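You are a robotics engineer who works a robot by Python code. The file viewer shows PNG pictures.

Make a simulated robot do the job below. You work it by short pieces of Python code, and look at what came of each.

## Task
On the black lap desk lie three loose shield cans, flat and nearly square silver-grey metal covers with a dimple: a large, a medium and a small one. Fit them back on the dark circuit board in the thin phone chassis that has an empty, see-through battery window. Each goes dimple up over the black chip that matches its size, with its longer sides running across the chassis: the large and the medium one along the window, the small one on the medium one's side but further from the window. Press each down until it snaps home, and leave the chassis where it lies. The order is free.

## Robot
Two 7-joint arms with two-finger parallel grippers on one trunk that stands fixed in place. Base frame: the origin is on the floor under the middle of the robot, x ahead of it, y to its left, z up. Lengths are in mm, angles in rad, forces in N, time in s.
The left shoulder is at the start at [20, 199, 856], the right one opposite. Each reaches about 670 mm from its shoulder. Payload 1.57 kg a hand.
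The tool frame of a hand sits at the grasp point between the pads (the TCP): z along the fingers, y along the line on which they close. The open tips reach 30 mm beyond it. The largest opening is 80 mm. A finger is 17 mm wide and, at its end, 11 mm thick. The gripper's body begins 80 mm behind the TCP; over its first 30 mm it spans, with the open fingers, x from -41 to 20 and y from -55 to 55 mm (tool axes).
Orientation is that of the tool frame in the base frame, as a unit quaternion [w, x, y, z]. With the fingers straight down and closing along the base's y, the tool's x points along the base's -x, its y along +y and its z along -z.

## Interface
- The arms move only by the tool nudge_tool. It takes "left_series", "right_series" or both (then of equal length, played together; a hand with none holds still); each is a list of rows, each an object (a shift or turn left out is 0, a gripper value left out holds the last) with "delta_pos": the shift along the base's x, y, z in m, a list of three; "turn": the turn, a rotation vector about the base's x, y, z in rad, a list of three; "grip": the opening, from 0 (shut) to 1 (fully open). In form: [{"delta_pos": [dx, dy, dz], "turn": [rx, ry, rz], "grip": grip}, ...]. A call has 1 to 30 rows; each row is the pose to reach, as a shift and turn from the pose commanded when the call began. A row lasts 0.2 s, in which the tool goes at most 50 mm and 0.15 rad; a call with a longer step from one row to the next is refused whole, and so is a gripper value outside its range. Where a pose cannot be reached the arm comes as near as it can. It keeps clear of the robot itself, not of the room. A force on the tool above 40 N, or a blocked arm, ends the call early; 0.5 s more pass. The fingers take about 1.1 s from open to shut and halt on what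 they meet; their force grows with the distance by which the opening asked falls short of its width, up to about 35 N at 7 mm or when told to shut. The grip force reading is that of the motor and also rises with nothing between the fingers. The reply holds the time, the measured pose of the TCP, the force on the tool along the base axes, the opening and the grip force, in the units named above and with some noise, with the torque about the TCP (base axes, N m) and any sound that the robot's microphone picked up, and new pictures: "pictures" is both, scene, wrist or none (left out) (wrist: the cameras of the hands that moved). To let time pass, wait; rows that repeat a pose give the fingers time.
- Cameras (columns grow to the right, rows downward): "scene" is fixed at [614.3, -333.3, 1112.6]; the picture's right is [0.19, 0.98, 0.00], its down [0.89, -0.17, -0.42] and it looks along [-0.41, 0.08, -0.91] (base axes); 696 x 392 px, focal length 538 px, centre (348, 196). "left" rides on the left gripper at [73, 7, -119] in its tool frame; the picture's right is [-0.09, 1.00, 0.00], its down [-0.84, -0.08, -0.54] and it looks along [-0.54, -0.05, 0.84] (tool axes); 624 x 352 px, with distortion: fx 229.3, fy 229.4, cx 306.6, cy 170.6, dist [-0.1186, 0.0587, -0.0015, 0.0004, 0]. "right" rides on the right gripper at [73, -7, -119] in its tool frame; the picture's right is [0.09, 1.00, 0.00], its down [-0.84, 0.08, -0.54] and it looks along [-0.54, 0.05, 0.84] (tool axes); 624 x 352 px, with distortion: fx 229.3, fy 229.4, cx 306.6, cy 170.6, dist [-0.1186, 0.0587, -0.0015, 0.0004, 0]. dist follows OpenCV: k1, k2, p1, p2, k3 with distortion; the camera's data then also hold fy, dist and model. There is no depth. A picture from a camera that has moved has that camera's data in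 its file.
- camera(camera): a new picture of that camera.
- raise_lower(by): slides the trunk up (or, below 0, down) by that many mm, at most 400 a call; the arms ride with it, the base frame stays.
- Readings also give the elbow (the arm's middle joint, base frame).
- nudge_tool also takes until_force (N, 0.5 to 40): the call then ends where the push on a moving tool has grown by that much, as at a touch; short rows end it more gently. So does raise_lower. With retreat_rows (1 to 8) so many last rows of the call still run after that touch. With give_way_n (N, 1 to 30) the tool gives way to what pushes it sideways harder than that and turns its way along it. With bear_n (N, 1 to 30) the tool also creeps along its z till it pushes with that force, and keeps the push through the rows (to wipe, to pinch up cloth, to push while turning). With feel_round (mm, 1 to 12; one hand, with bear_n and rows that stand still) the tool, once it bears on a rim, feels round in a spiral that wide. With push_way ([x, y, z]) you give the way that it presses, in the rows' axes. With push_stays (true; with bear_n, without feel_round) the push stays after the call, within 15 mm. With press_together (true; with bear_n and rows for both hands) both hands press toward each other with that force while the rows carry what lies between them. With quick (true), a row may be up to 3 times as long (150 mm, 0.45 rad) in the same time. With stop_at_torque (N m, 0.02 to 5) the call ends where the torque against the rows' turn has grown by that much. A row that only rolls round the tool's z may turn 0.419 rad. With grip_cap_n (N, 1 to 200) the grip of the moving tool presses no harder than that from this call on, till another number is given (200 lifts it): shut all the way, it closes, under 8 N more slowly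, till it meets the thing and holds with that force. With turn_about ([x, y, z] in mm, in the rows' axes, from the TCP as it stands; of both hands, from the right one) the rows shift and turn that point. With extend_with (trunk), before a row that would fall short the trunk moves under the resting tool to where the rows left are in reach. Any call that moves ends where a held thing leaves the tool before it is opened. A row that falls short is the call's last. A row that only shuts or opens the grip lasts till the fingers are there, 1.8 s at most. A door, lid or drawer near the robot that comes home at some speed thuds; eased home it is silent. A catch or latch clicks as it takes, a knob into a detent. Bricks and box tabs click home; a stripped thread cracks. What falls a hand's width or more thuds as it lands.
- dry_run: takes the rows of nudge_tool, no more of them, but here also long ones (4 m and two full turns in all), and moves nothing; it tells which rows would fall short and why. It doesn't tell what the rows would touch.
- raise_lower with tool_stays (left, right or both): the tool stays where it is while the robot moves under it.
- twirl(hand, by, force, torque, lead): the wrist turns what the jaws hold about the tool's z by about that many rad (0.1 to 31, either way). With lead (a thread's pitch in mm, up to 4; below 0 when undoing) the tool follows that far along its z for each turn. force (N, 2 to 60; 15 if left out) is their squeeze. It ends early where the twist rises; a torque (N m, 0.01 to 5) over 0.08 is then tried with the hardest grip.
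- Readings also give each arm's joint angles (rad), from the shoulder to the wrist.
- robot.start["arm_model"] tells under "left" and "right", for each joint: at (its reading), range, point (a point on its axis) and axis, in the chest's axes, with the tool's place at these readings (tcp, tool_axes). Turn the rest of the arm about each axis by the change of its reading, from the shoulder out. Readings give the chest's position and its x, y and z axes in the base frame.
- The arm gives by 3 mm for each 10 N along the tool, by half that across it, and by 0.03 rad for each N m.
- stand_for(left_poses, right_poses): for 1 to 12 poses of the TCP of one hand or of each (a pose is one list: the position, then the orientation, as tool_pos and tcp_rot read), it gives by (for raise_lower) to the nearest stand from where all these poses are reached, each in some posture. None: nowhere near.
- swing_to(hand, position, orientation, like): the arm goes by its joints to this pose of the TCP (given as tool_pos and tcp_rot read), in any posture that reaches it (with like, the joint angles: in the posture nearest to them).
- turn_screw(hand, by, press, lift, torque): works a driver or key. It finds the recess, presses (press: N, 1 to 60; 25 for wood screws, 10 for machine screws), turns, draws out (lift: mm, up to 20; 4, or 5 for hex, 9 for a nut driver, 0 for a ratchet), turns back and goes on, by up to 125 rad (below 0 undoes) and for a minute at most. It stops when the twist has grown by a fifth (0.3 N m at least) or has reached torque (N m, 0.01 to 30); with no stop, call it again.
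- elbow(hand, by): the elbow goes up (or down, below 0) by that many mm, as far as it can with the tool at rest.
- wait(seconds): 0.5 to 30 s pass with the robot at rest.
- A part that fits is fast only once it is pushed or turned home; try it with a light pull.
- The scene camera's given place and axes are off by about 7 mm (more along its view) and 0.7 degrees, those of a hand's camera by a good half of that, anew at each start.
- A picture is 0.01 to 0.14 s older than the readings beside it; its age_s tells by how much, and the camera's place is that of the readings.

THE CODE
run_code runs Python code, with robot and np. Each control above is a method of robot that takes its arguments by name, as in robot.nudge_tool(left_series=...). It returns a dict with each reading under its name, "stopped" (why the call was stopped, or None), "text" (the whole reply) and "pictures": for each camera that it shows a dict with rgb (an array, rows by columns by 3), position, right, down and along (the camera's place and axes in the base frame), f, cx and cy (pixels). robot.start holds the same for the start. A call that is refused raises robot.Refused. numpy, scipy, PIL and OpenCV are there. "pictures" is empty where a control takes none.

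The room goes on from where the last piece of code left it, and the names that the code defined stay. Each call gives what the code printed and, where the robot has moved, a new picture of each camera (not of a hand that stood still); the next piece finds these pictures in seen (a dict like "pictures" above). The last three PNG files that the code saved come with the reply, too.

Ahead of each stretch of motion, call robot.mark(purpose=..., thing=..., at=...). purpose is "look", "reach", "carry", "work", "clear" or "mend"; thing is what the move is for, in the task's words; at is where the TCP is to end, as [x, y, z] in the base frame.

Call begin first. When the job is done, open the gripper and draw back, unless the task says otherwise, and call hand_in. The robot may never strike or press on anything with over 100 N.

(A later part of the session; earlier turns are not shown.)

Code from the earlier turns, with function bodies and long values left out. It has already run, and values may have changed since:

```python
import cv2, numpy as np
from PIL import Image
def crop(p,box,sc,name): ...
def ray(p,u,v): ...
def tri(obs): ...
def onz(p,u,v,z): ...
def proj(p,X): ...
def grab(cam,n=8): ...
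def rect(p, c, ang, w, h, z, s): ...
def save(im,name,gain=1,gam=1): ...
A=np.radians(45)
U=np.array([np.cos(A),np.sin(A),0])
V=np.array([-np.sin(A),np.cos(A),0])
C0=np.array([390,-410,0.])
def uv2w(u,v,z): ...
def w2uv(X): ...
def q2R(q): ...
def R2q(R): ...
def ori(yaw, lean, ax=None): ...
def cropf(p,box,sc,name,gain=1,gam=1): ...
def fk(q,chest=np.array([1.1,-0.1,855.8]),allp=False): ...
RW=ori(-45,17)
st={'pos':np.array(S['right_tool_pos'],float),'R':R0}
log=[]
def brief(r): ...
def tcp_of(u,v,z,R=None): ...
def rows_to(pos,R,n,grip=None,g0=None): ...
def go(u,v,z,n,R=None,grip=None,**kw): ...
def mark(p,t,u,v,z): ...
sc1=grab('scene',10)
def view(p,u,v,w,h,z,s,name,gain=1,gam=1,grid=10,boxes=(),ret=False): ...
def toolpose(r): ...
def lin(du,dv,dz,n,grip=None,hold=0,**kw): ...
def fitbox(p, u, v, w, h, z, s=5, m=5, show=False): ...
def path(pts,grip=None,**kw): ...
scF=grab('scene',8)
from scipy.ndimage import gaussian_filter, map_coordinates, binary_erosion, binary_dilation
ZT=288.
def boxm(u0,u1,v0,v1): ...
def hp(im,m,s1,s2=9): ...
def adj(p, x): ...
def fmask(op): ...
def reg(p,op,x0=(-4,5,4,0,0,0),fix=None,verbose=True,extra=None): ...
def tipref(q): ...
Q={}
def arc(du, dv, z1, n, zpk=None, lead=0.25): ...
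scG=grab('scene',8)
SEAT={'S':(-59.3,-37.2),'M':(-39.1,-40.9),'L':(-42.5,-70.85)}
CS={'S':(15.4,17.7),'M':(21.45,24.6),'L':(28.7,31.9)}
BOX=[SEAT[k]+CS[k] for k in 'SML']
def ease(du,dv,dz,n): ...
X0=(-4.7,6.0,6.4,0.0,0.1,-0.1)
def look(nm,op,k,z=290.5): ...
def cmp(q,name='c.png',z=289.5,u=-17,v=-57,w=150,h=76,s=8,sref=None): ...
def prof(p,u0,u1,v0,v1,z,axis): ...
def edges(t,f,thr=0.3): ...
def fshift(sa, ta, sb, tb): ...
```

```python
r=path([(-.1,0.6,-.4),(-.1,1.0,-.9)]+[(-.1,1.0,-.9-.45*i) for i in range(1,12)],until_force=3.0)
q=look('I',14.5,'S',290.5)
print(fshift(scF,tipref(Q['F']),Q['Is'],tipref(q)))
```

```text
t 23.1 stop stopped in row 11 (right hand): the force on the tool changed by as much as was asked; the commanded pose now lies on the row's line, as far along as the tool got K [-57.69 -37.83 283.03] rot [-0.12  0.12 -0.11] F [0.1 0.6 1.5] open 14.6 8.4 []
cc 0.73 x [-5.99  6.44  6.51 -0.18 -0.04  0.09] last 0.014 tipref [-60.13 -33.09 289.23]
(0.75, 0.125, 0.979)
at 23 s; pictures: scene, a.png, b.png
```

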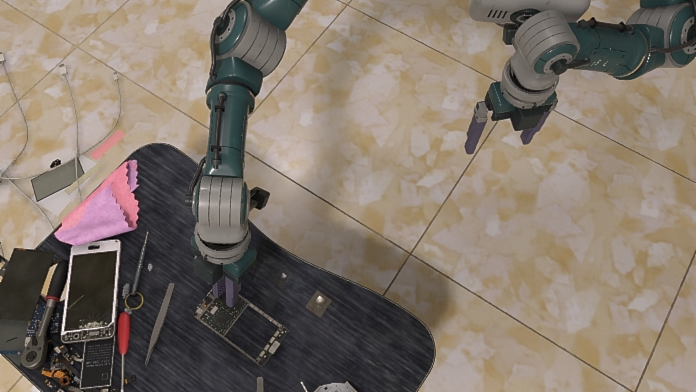

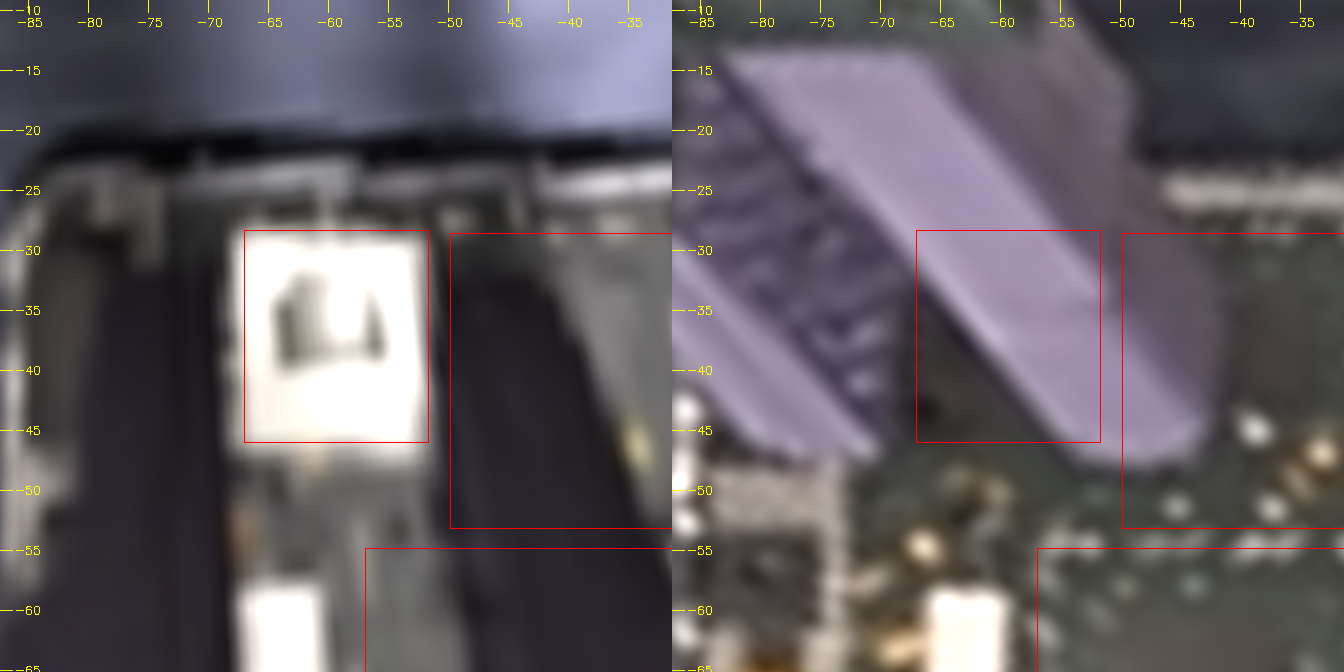

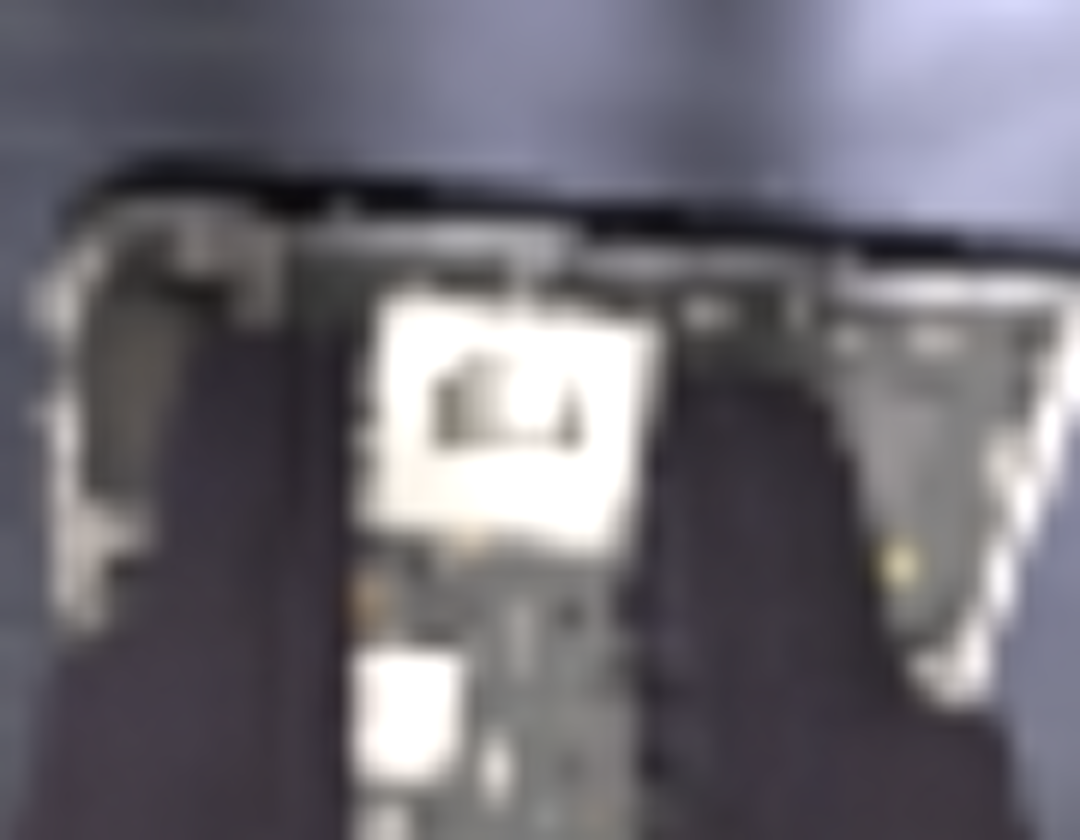

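```python
cu,cv_=np.meshgrid(np.arange(-90,56,.5),np.arange(-22,-94,-.5))
CC=np.array([-45.,-55.])
def chT(c,u,v):
    a=np.radians(c[2]);du,dv=u-CC[0],v-CC[1]
    return CC[0]+c[0]+du*np.cos(a)-dv*np.sin(a),CC[1]+c[1]+du*np.sin(a)+dv*np.cos(a)
def chsamp(s,c):
    u,v=chT(c,cu,cv_);X=(C0+u[...,None]*U+v[...,None]*V+[0,0,289.3]).reshape(-1,3)
    uv=proj(s,X).reshape(cu.shape+(2,))
    return np.stack([map_coordinates(s['rgb'][...,k],[uv[...,1],uv[...,0]],order=3) for k in range(3)],-1)
chref=chsamp(sc1,(0,0,0))
def chassis(s,c0=(0,0,0),board=False):
    c=np.array(c0,float)
    m0=~((cu>-21)&(cu<33)&(cv_<-33)&(cv_>-85))
    if not board: m0&=~((cu>-69)&(cu<-26.5)&(cv_<-27)&(cv_>-88))
    for it in range(8):
        a=chsamp(s,c)
        occ=gaussian_filter(a[...,2]+a[...,0]-2*a[...,1],2)>14
        m=m0&~binary_dilation(occ,iterations=8)
        f=lambda im:hp(np.log(np.clip(im.mean(2),0,None)+20),m,2,10)[m]
        h=f(a);rf=f(chref)
        J=np.array([(f(chsamp(s,c+d))-f(chsamp(s,c-d)))/0.4 for d in np.eye(3)*0.2]).T
        w=1/np.sqrt(1+((h-rf)/0.08)**2)
        sol=np.linalg.lstsq(np.c_[J,-rf]*w[:,None],-h*w,rcond=None)[0];c+=sol[:3]
    print('chassis',c.round(2),'cc %.2f'%np.corrcoef(h,rf)[0,1],{k:np.round(chT(c,*SEAT[k]),2) for k in 'SML'})
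    return c
chassis(scF);chassis(Q['Hs']);ch=chassis(Q['Is'])
cmp(Q['I'],sref=Q['Is'])
for nm in 'FGHI':
    t=tipref(Q[nm]);b=fitbox(Q[nm],t[0]+.2,t[1]-3.9,*CS['S'],t[2]+1.9);print(nm,b.round(2),(b[:2]-t[:2]).round(2))
print(log[-1]['text'])
```

```text
chassis [-0.  0. -0.] cc 1.00 {'S': array([-59.3, -37.2]), 'M': array([-39.1, -40.9]), 'L': array([-42.5 , -70.85])}
chassis [-0. -0. -0.] cc 1.00 {'S': array([-59.3, -37.2]), 'M': array([-39.1, -40.9]), 'L': array([-42.5 , -70.85])}
chassis [-0.7   1.01 -0.46] cc 0.99 {'S': array([-59.86, -36.07]), 'M': array([-39.69, -39.94]), 'L': array([-43.33, -69.86])}
F [-77.27  33.58  15.69  17.52] [ 0.23 -3.91]
G [-59.08 -37.88  15.82  17.54] [ 0.19 -3.89]
H [-59.51 -38.08  15.77  17.75] [ 0.23 -3.75]
I [-59.85 -37.19  15.87  18.23] [ 0.28 -4.1 ]
t: 23.1
left_tool_pos: [240.1, -26.6, 383.0]
left_tcp_rot: [0.0, 0.001, 1.0, 0.0]
left_ft_force: [-0.1, 0.0, 0.9]
left_torque: [0.01, 0.0, 0.02]
left_opening: 80.1
left_grasp_force: 0.1
left_joint angles: [0.829, 0.014, -1.187, 1.819, 0.862, -2.011, 1.489]
left_elbow: [203.0, 175.7, 513.8]
right_tool_pos: [375.5, -477.0, 314.2]
right_tcp_rot: [0.137, 0.379, 0.913, -0.058]
right_ft_force: [-0.4, 0.5, 1.5]
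right_torque: [0.02, 0.01, 0.02]
right_opening: 14.6
right_grasp_force: 8.4
right_joint angles: [0.49, 0.852, -0.279, 1.096, 0.702, -1.302, 0.628]
right_elbow: [121.0, -372.2, 537.3]
right joints allow a turn about the tool's z of: [3.491, -3.84]
trunk travel left (down, up): [-45.0, 1195.0]
chest position: [-0.3, -0.4, 670.4]
chest axes: [[1.0, 0.0, 0.0], [0.0, 1.0, -0.0001], [0.0, 0.0001, 1.0]]
stopped in row 11 (right hand): the force on the tool changed by as much as was asked; the commanded pose now lies on the row's line, as far along as the tool got
at 23 s; pictures: c.png
```

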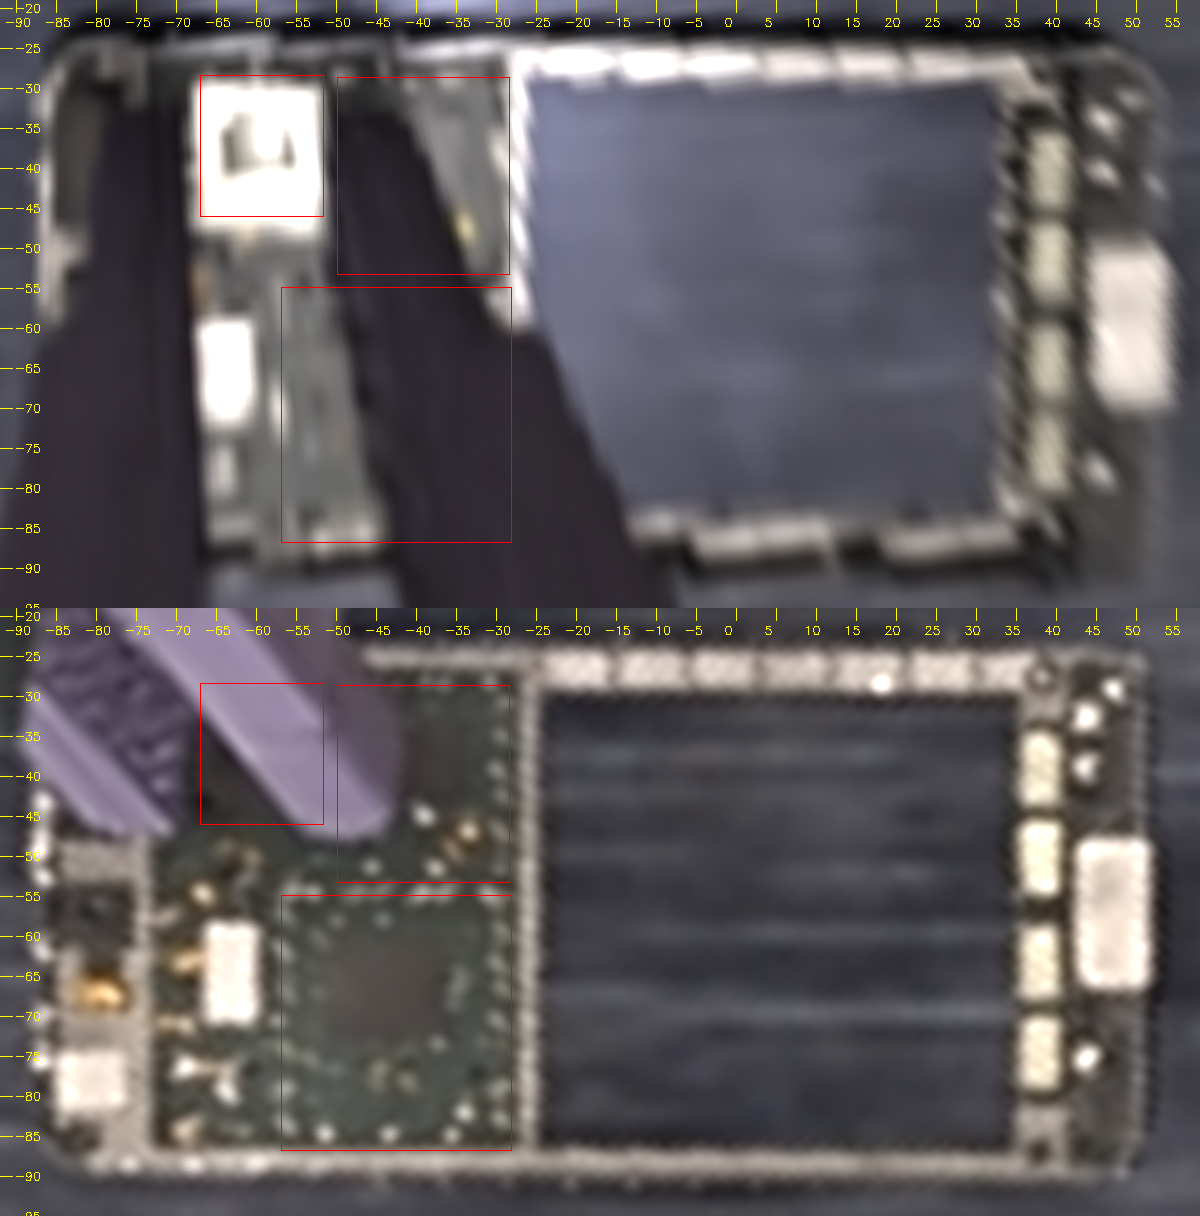

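```python
OFF={'S':np.array([0.0,-3.95,1.9])}
def look(nm,op,k,sref=None,qref=None,z=None):
    global ch,BOX
    p=grab('right',12);s=grab('scene',8);q,x=reg(p,op,x0=X0);Q[nm]=q;Q[nm+'s']=s;Q[nm+'p']=p
    ch=chassis(s,ch);BOX=[tuple(chT(ch,*SEAT[j]))+CS[j] for j in 'SML']
    u,v=chT(ch,*SEAT[k]);t=tipref(q)
    if sref is not None:
        d=fshift(sref,tipref(qref),s,t);c=t+OFF[k]
        print('can - seat: by hand cam',(c[:2]-[u,v]).round(2),'by scene',(c[:2]+d[:2]-[u,v]).round(2),d[2],'box',(fitbox(q,*c[:2],*CS[k],c[2])-[t[0],t[1],0,0]).round(2))
    z=t[2]+1.9 if z is None else z
    a=view(q,u,v,56,56,z,12,None,1.1,grid=5,boxes=BOX,ret=True);b=view(s,u,v,56,56,z,12,None,2.2,grid=5,boxes=BOX,ret=True)
    Image.fromarray(np.hstack([a,b])).save('a.png')
    cropf(p,(270,105,360,175),12,'b.png',1.1,0.8)
    return q
r=path([(0,0,0.8),(0,0,1.4),(-.3,.5,1.4),(-.55,0.95,1.2),(-.55,0.95,0.8)])
q=look('J',14.5,'S',scF,Q['F'])
```

```text
t 24.3 stop None K [-59.39 -37.55 283.53] rot [-0.12  0.12 -0.11] F [-0.4  0.3 -0.2] open 14.6 8.7 []
cc 0.74 x [-5.92  4.66  6.08 -0.08  0.    0.05] last 0.189 tipref [-61.51 -32.09 290.27]
chassis [-1.66  1.2  -0.24] cc 0.98 {'S': array([-60.88, -35.94]), 'M': array([-40.7 , -39.72]), 'L': array([-44.22, -69.66])}
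can - seat: by hand cam [-0.63 -0.1 ] by scene [-0.    0.02] 0.979 box [ 0.27 -4.27 15.89 18.51]
at 24 s; pictures: scene, a.png, b.png
```

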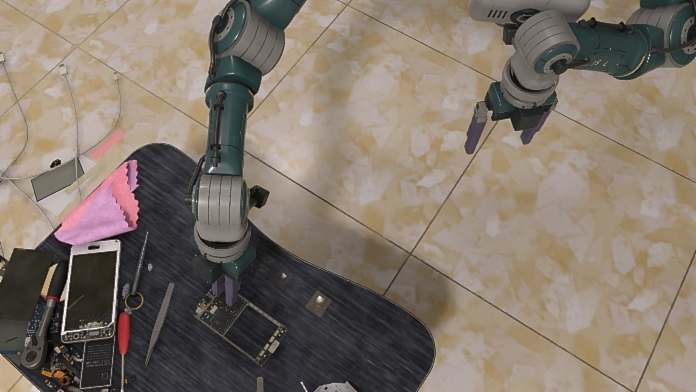

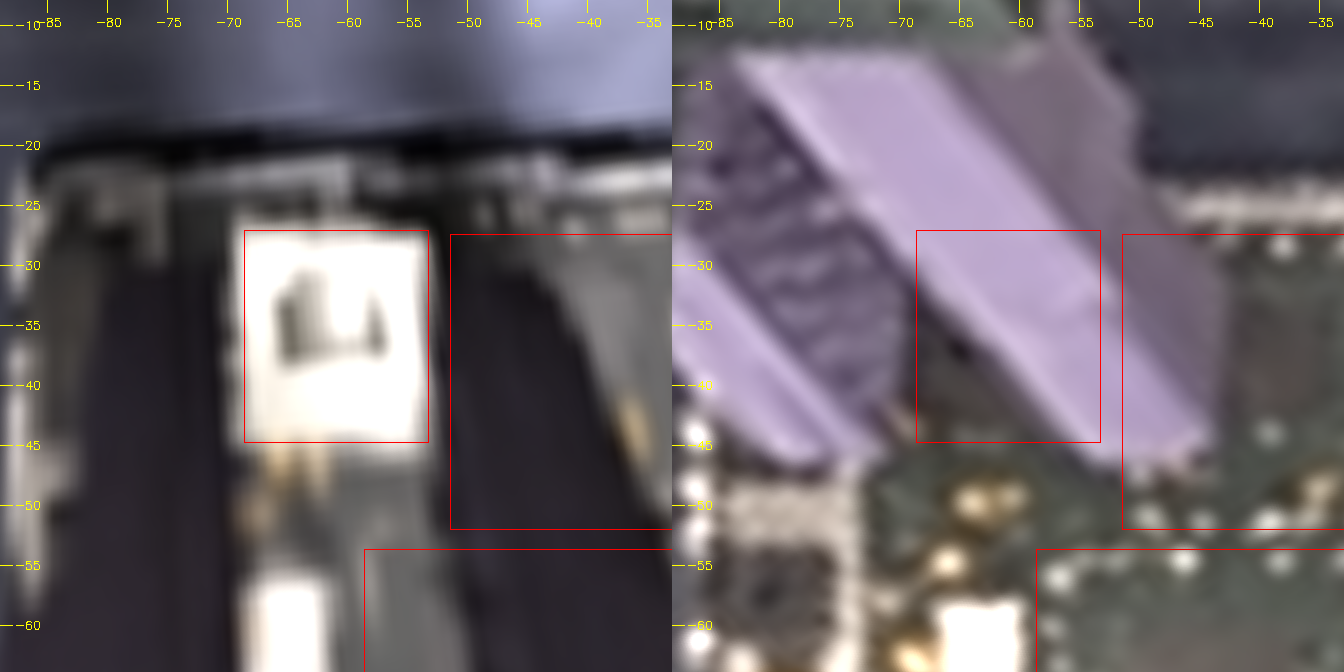

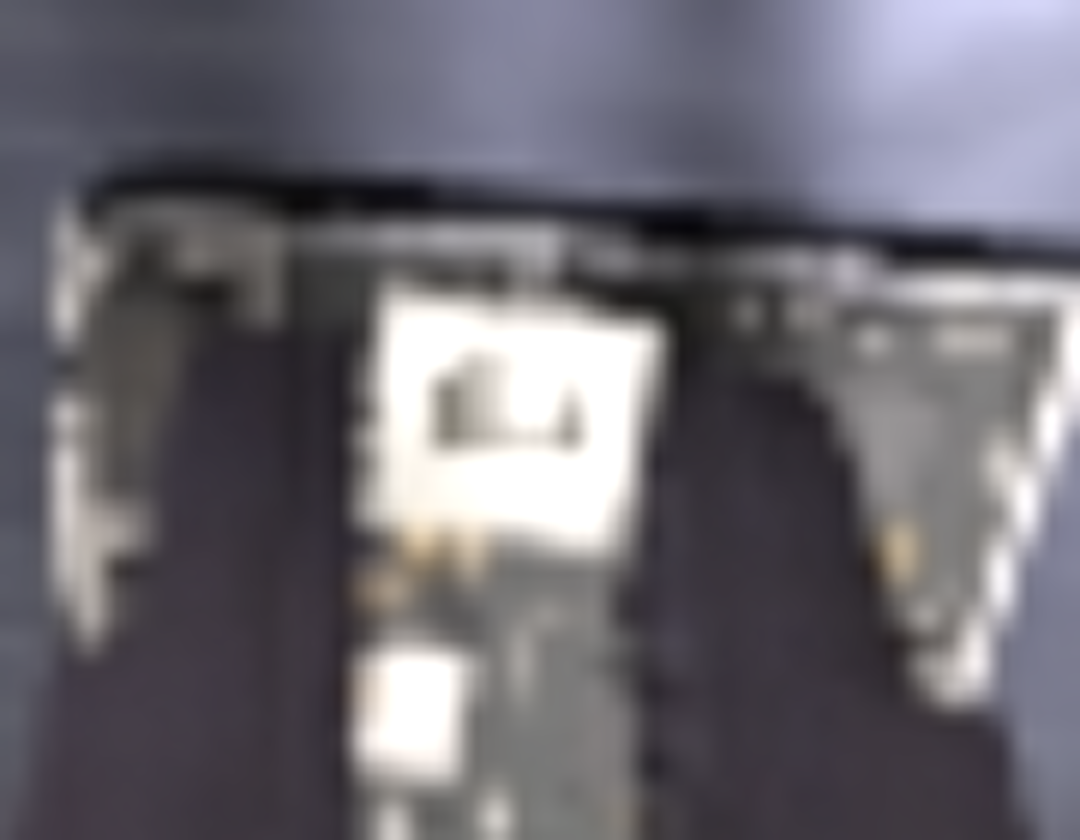

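```python
print(log[-1]['text'][-500:])
print(log[-1].keys())
for nm in 'HIJ':
    for p,l in ((Q[nm],'hand'),(Q[nm+'s'],'scene')):
        print(nm,l,'rail',edges(*prof(p,-22,0,-35,-17,289.2,'v')),edges(*prof(p,5,30,-35,-17,289.2,'v')),edges(*prof(p,-46,-30,-28,-17,289.2,'v')),'far',edges(*prof(p,-5,30,-95,-80,289.2,'v')))
        print('    conn',edges(*prof(p,-70,-56,-69,-61,290,'u')),edges(*prof(p,-65.5,-61.5,-74,-55,290,'v'),.5))
ims=[]
for nm in 'HIJ':
    ims.append(np.hstack([view(Q[nm],-50,-55,90,76,289.2,7,None,1.2,grid=10,ret=True),view(Q[nm+'s'],-50,-55,90,76,289.2,7,None,2.0,grid=10,ret=True)]))
Image.fromarray(np.vstack(ims)).save('c.png')
```

```text
os: [374.1, -478.0, 314.7]
right_tcp_rot: [0.137, 0.379, 0.913, -0.058]
right_ft_force: [-0.5, -0.1, -0.2]
right_torque: [0.04, -0.02, 0.01]
right_opening: 14.6
right_grasp_force: 8.7
right_joint angles: [0.48, 0.859, -0.274, 1.112, 0.707, -1.306, 0.634]
right_elbow: [117.5, -377.2, 540.1]
right joints allow a turn about the tool's z of: [3.491, -3.84]
trunk travel left (down, up): [-45.0, 1195.0]
chest position: [-0.3, -0.3, 670.4]
chest axes: [[1.0, 0.0, 0.0], [0.0, 1.0, 0.0], [0.0, 0.0, 1.0]]
dict_keys(['stopped', 'text', 't', 'left_tool_pos', 'left_tcp_rot', 'left_ft_force', 'left_torque', 'left_opening', 'left_grasp_force', 'left_joint angles', 'left_elbow', 'right_tool_pos', 'right_tcp_rot', 'right_ft_force', 'right_torque', 'right_opening', 'right_grasp_force', 'right_joint angles', 'right_elbow', "right joints allow a turn about the tool's z of", 'trunk travel left (down, up)', 'chest position', 'chest axes', 'pictures'])
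H hand rail [(-22.44, '-'), (-25.69, '+'), (-29.81, '-')] [(-22.19, '-'), (-25.81, '+'), (-29.44, '-')] [(-22.44, '-'), (-24.94, '+'), (-27.44, '-')] far [(-84.94, '+'), (-88.44, '-'), (-92.19, '+')]
    conn [(-67.06, '+'), (-65.56, '+'), (-59.94, '-')] [(-58.44, '+'), (-59.69, '+'), (-60.56, '+'), (-70.44, '-'), (-71.56, '-'), (-72.81, '-')]
H scene rail [(-25.06, '+'), (-29.94, '-')] [(-25.19, '+'), (-29.81, '-')] [(-25.19, '+'), (-27.31, '-')] far [(-87.81, '+'), (-90.19, '-')]
    conn [(-65.31, '+'), (-58.94, '-'), (-56.56, '+')] [(-59.69, '+'), (-72.19, '-')]
I hand rail [(-21.44, '-'), (-24.81, '+'), (-28.81, '-')] [(-21.69, '-'), (-25.31, '+'), (-29.19, '-')] [(-21.31, '-'), (-24.19, '+'), (-26.56, '-')] far [(-84.56, '+'), (-88.31, '-'), (-92.06, '+')]
    conn [(-67.19, '+'), (-60.31, '-')] [(-58.56, '+'), (-71.06, '-'), (-71.94, '-')]
I scene rail [(-24.44, '+'), (-29.06, '-')] [(-24.56, '+'), (-29.31, '-')] [(-24.06, '+'), (-26.31, '-')] far [(-87.19, '+'), (-89.81, '-')]
    conn [(-66.19, '+'), (-59.69, '-'), (-57.19, '+')] [(-58.31, '+'), (-70.94, '-')]
J hand rail [(-21.06, '-'), (-24.44, '+'), (-28.31, '-')] [(-21.19, '-'), (-24.81, '+'), (-28.69, '-')] [(-21.06, '-'), (-23.81, '+'), (-26.19, '-')] far [(-83.56, '+'), (-87.19, '-'), (-91.44, '+')]
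    conn [(-68.56, '+'), (-61.56, '-')] [(-58.56, '+'), (-70.94, '-'), (-71.94, '-')]
J scene rail [(-23.94, '+'), (-28.69, '-')] [(-24.06, '+'), (-28.81, '-')] [(-23.94, '+'), (-26.06, '-')] far [(-86.69, '+'), (-89.31, '-')]
    conn [(-67.06, '+'), (-60.69, '-')] [(-58.19, '+'), (-70.69, '-')]
at 24 s; pictures: c.png
```

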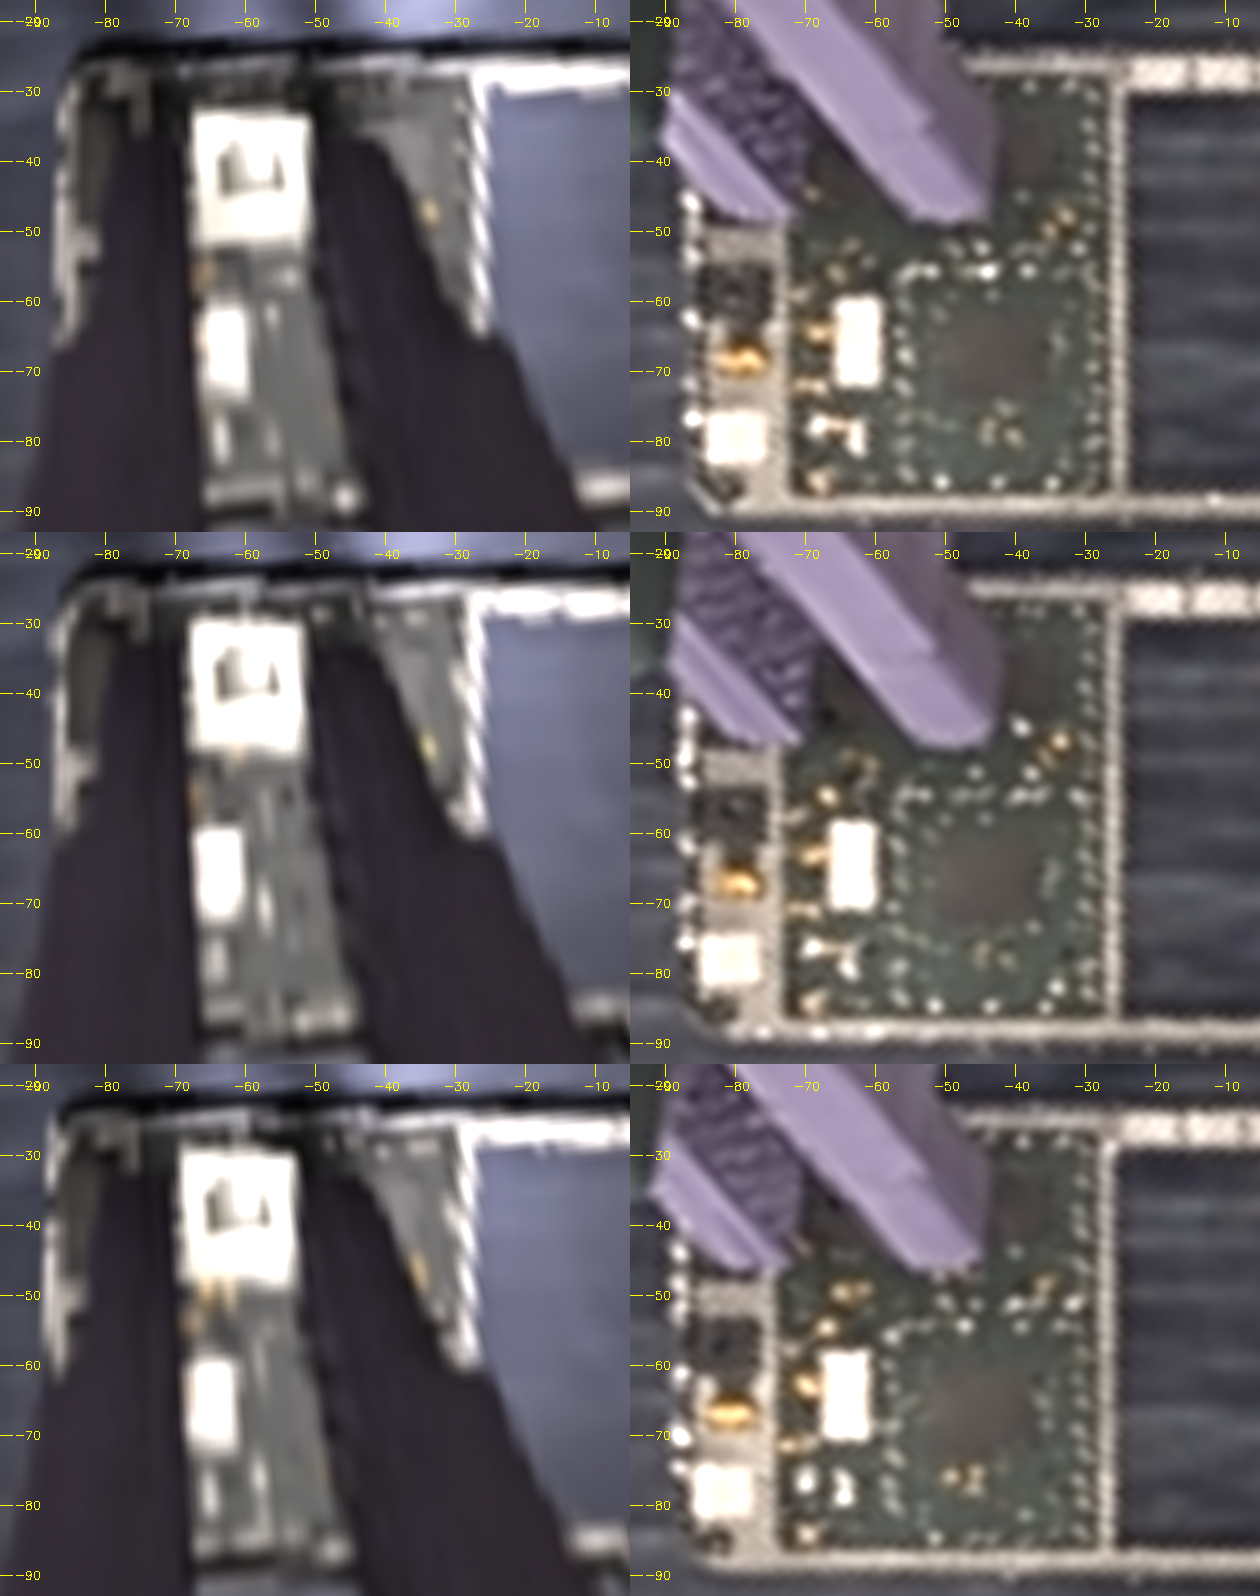

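```python
r=path([(0,0,-.3),(0,0,-.3),(0,0,-.3),(0,0,-.3),(0,0,2),(0,0,6),(0,0,9)],grip=[None,19,19,19,19,19,19])
print(r['text'][-300:])
q=look('K',19,'S',z=290.6)
u,v=chT(ch,*SEAT['S'])
for z in (290,290.5,291): print(z,(fitbox(q,u,v,*CS['S'],z)-[u,v,0,0]).round(2))
```

```text
t 26.4 stop None K [-58.9  -37.05 293.33] rot [-0.12  0.12 -0.11] F [ 0.6 -0.7 -0.5] open 18.9 0.1 []
les: [0.48, 0.871, -0.267, 1.147, 0.71, -1.337, 0.646]
right_elbow: [115.2, -380.1, 541.4]
right joints allow a turn about the tool's z of: [3.491, -3.84]
trunk travel left (down, up): [-45.0, 1195.0]
chest position: [-0.3, -0.3, 670.4]
chest axes: [[1.0, 0.0, 0.0], [0.0, 1.0, 0.0], [0.0, 0.0, 1.0]]
cc 0.74 x [-5.12  6.24  6.12 -0.32  0.14 -0.04] last 0.026 tipref [-60.51 -31.47 299.01]
chassis [-1.69  1.21 -0.22] cc 0.98 {'S': array([-60.92, -35.94]), 'M': array([-40.74, -39.71]), 'L': array([-44.25, -69.65])}
290 [-0.34 -1.18 16.22 17.48]
290.5 [-0.38 -0.76 16.16 17.42]
291 [-0.41 -0.34 16.1  17.36]
at 26 s; pictures: scene, right, a.png, b.png
```

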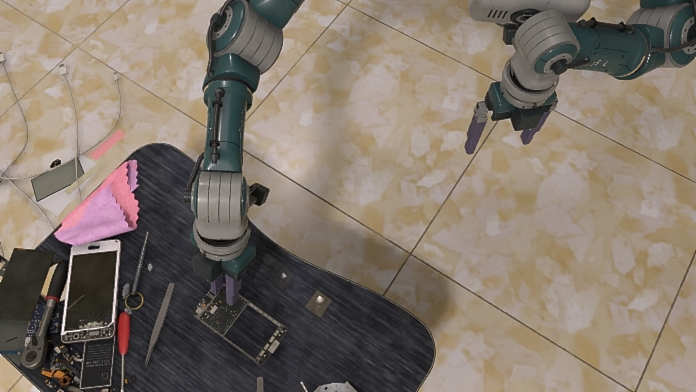

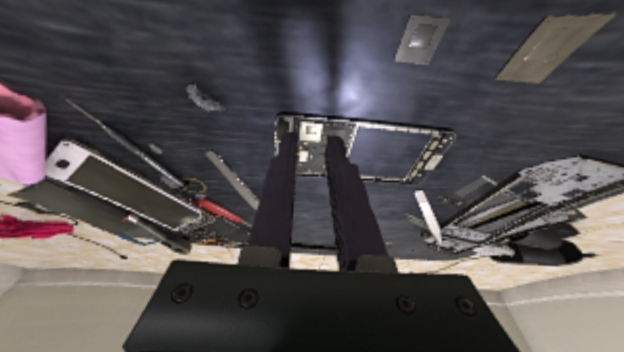

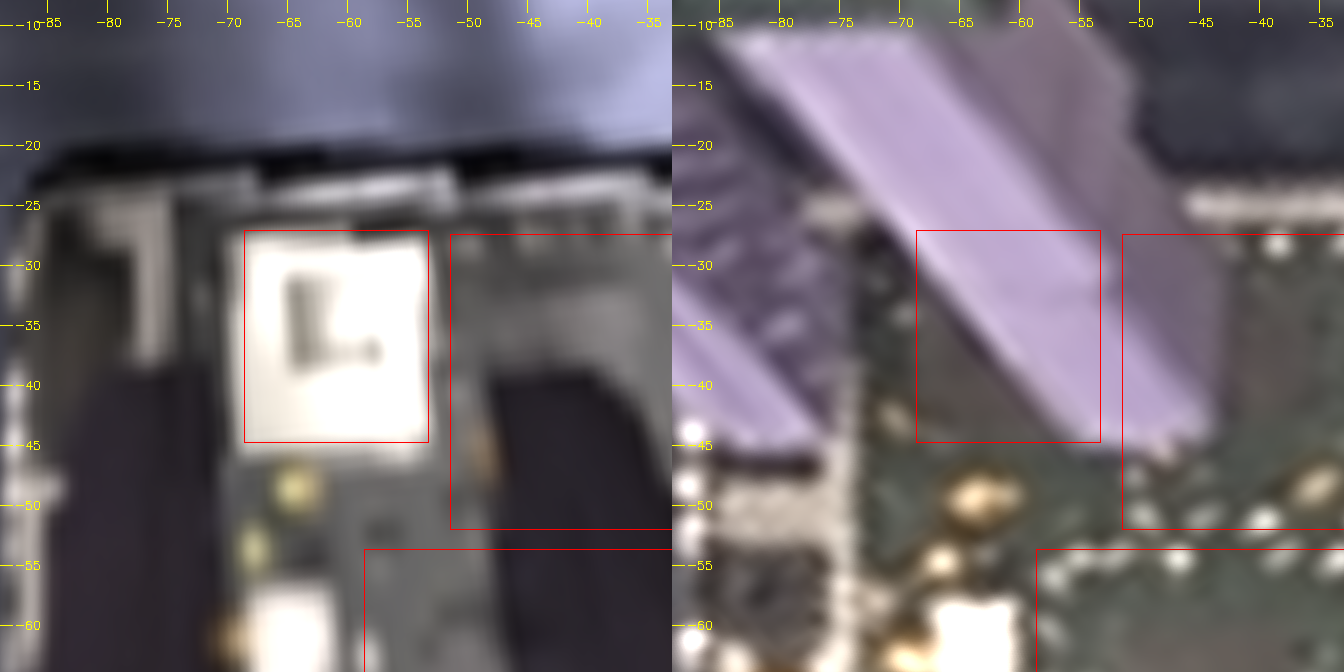

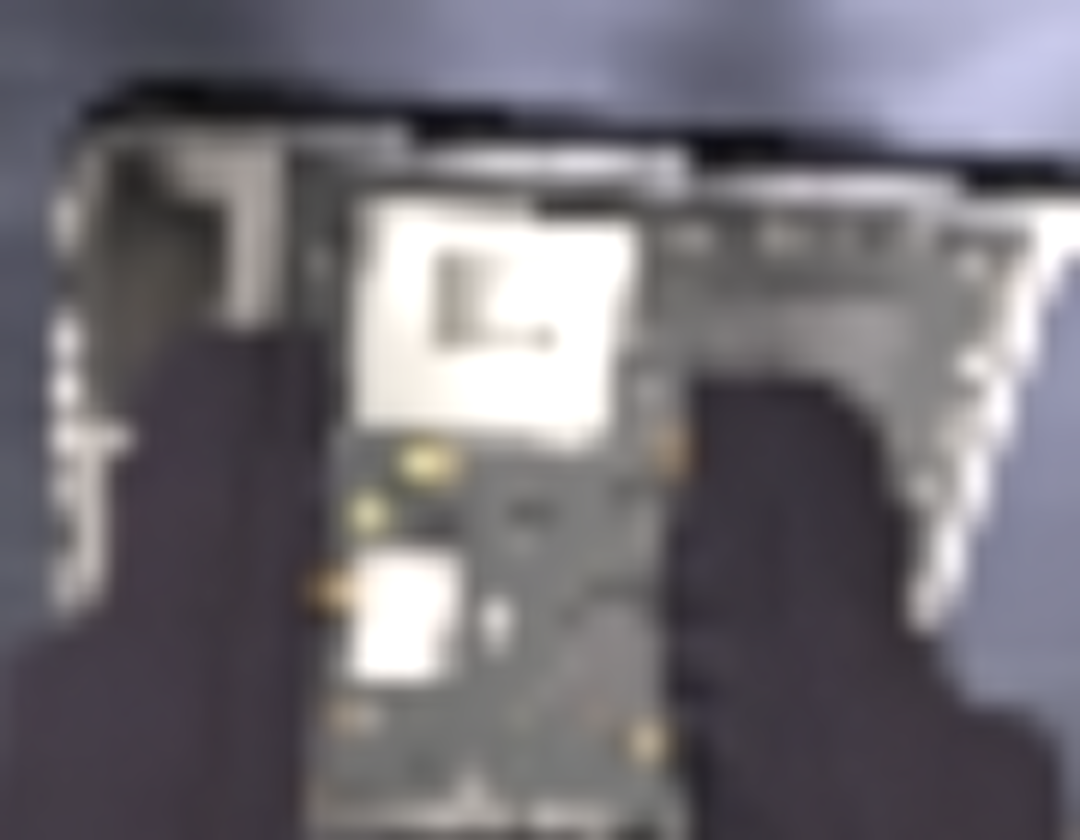

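```python
def sounds(r): return [l for l in r['text'].split('\n') if not l.startswith(('left','right','t:','trunk','chest'))]
mark('work','small shield can',-59.5,-41.5,284)
r=path(ease(-0.9,-3.8,-5.5,4),grip=0)
r=path([(0,-0.16*0.6*i,-0.6*i) for i in range(1,21)],until_force=15)
print(sounds(r))
q=look('L',0,'S',z=290.6)
```

```text
t 28.4 stop None K [-59.56 -41.07 287.33] rot [ 0.04  0.04 -0.2 ] F [ 0.1  0.1 -0.1] open 0.0 26.8 []
t 32.5 stop stopped in row 18 (right hand): the force on the tool changed by as much as was asked; the commanded pose now lies on the row's line, as far along as the tool got K [-60.04 -41.52 284.63] rot [-0.01  0.15 -0.22] F [-0.7 -0.   1.4] open 0.0 26.4 []
['heard: snap', "stopped in row 18 (right hand): the force on the tool changed by as much as was asked; the commanded pose now lies on the row's line, as far along as the tool got"]
cc 0.75 x [-5.41  5.3   6.77 -0.19 -0.06  0.05] last 0.067 tipref [-61.39 -37.03 289.55]
chassis [-1.73 -0.2  -0.07] cc 0.98 {'S': array([-61.01, -37.38]), 'M': array([-40.81, -41.1 ]), 'L': array([-44.25, -71.05])}
at 32 s; pictures: scene, right, a.png, b.png
```

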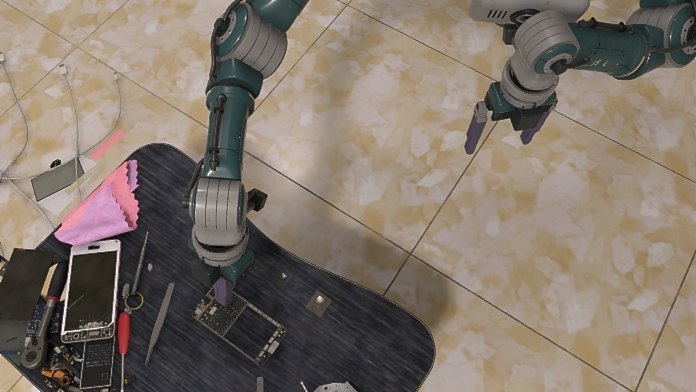

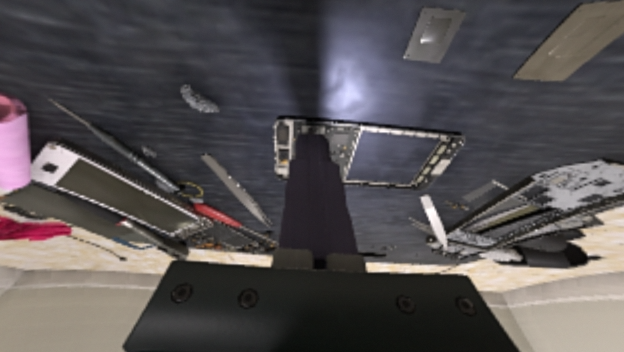

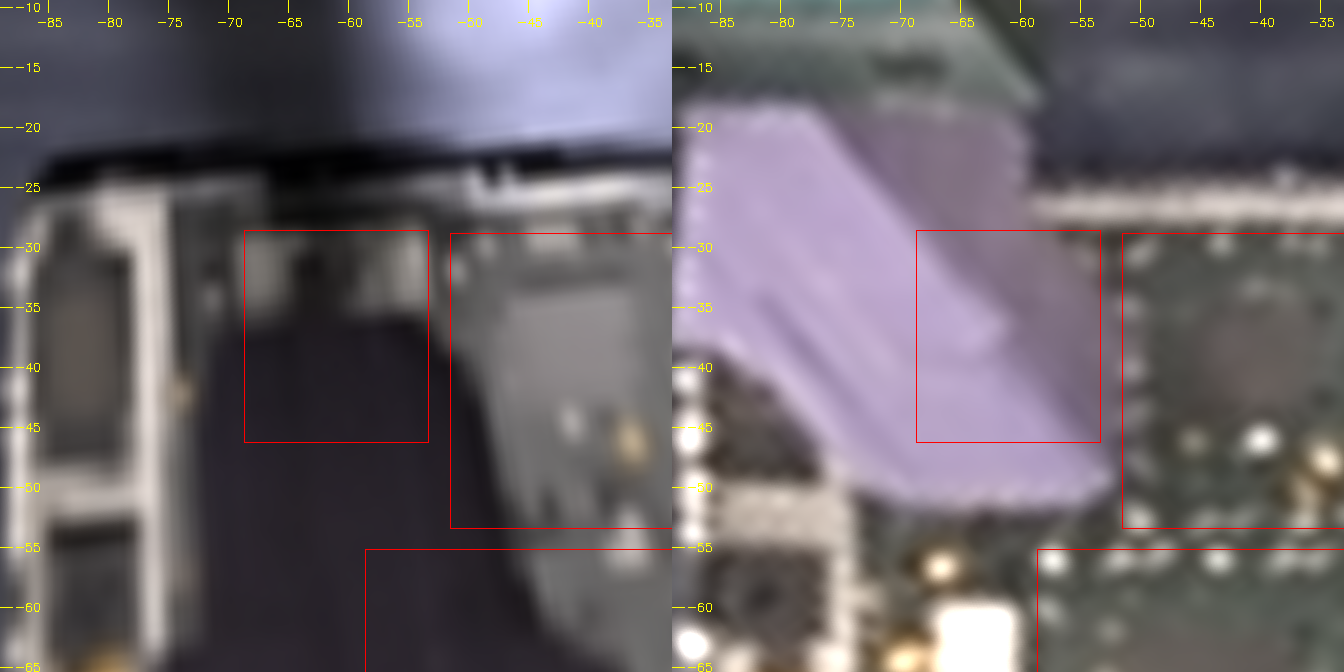

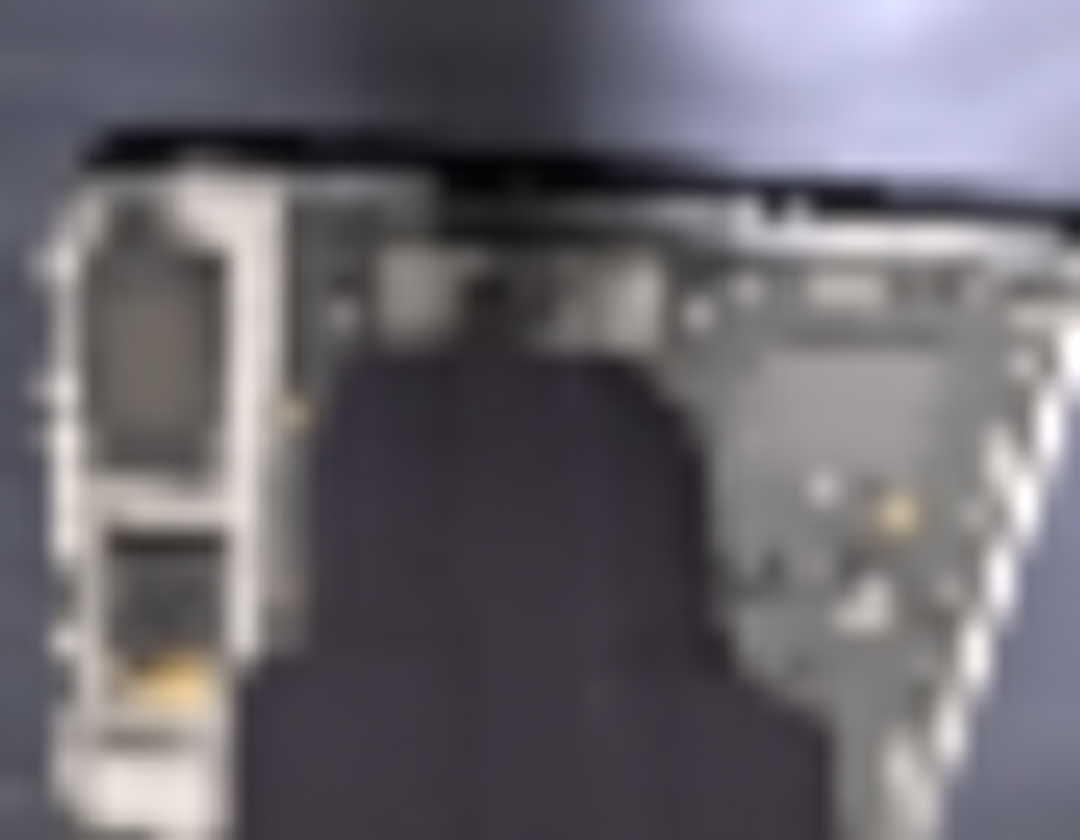

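```python
rows=[{'delta_pos':list(map(float,(17*U+dv*V)/1000))} for dv in (-10,-15,-20,-25,-30,-35,-40,-45)]
print(robot.dry_run(right_series=rows)['text'])
cur=np.array(log[-1]['right_tool_pos'])
for dv in (-10,-15,-20,-25,-30,-35,-40,-45):
    w=cur+17*U+dv*V-210*RW.apply([0,0,1])
    print(dv,[np.linalg.norm(w-[19.7,-199.2,z]).round(1) for z in (670,650,630)])
```

```text
right hand would fall short: row 8 (row 8: the arm is stretched; short by 5.0 mm and 0.0 rad; no clear posture reaches the last pose from here; it does with the tool turned by [-0.192, -0.192, 0.0] rad about the base axes; with extend_with the robot looks for a place from which the rows are in reach)
-10 [np.float64(434.4), np.float64(427.7), np.float64(421.9)]
-15 [np.float64(439.0), np.float64(432.4), np.float64(426.7)]
-20 [np.float64(443.6), np.float64(437.1), np.float64(431.4)]
-25 [np.float64(448.3), np.float64(441.8), np.float64(436.2)]
-30 [np.float64(452.9), np.float64(446.5), np.float64(441.0)]
-35 [np.float64(457.5), np.float64(451.2), np.float64(445.7)]
-40 [np.float64(462.2), np.float64(455.9), np.float64(450.5)]
-45 [np.float64(466.8), np.float64(460.7), np.float64(455.3)]
at 32 s; pictures: scene
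```

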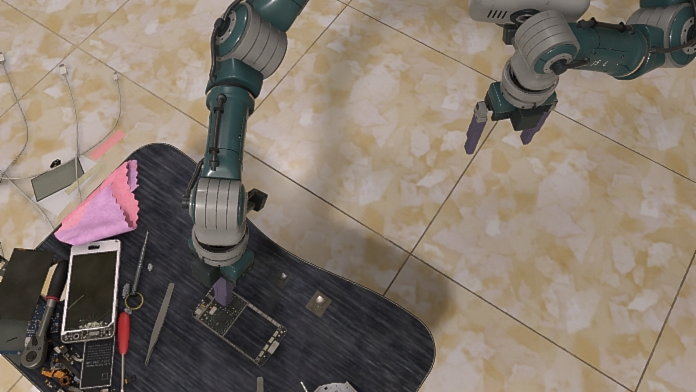

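```python
CAN={'M':(-7.32,33.53),'L':(63.64,33.67)}
mark('reach','medium shield can',-6,30.5,280)
r=path(arc(53.5,74,21.5,9),grip=[None,None]+[32]*7)
r=robot.raise_lower(by=-20);st['pos'][2]-=20;brief(r)
def look2(nm,op,k):
    p=grab('right',12);s=grab('scene',8);q,x=reg(p,op,x0=X0);Q[nm]=q;Q[nm+'s']=s;Q[nm+'p']=p
    b=fitbox(q,*CAN[k],*CS[k],ZT);print('can',b.round(2),'can-tipref',(np.r_[b[:2],ZT]-tipref(q)).round(2))
    cropf(p,(265,100,365,175),11,'b.png',1.1,0.8)
    return q,b
q,b=look2('M1',32,'M')
ch=chassis(Q['M1s'],ch);BOX=[tuple(chT(ch,*SEAT[j]))+CS[j] for j in 'SML']
view(Q['M1s'],-50,-57,90,80,290,10,'a.png',1.9,grid=5,boxes=BOX)
u,v=chT(ch,*SEAT['S']);print((fitbox(Q['M1s'],u,v,*CS['S'],290.3,m=2.2)-[u,v,0,0]).round(2))
```

```text
t 34.6 stop None K [ -6.23  31.81 305.13] rot [-0.01  0.15 -0.22] F [0.1 0.3 1. ] open 31.8 0.0 []
t 35.5 stop None K [ -5.54  30.35 285.03] rot [ 0.04  0.04 -0.2 ] F [0.1 0.1 0. ] open 31.8 0.0 []
cc 0.83 x [-4.82  6.72  6.15  0.01  0.   -0.06] last 0.022 tipref [ -6.63  37.25 291.63]
can [-6.78 33.58 21.74 24.69] can-tipref [-0.15 -3.67 -3.63]
chassis [-1.73 -0.19 -0.08] cc 0.99 {'S': array([-61.  , -37.37]), 'M': array([-40.81, -41.09]), 'L': array([-44.25, -71.04])}
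[ 0.39 -1.34 14.88 15.41]
at 36 s; pictures: scene, right, left, b.png, a.png
```

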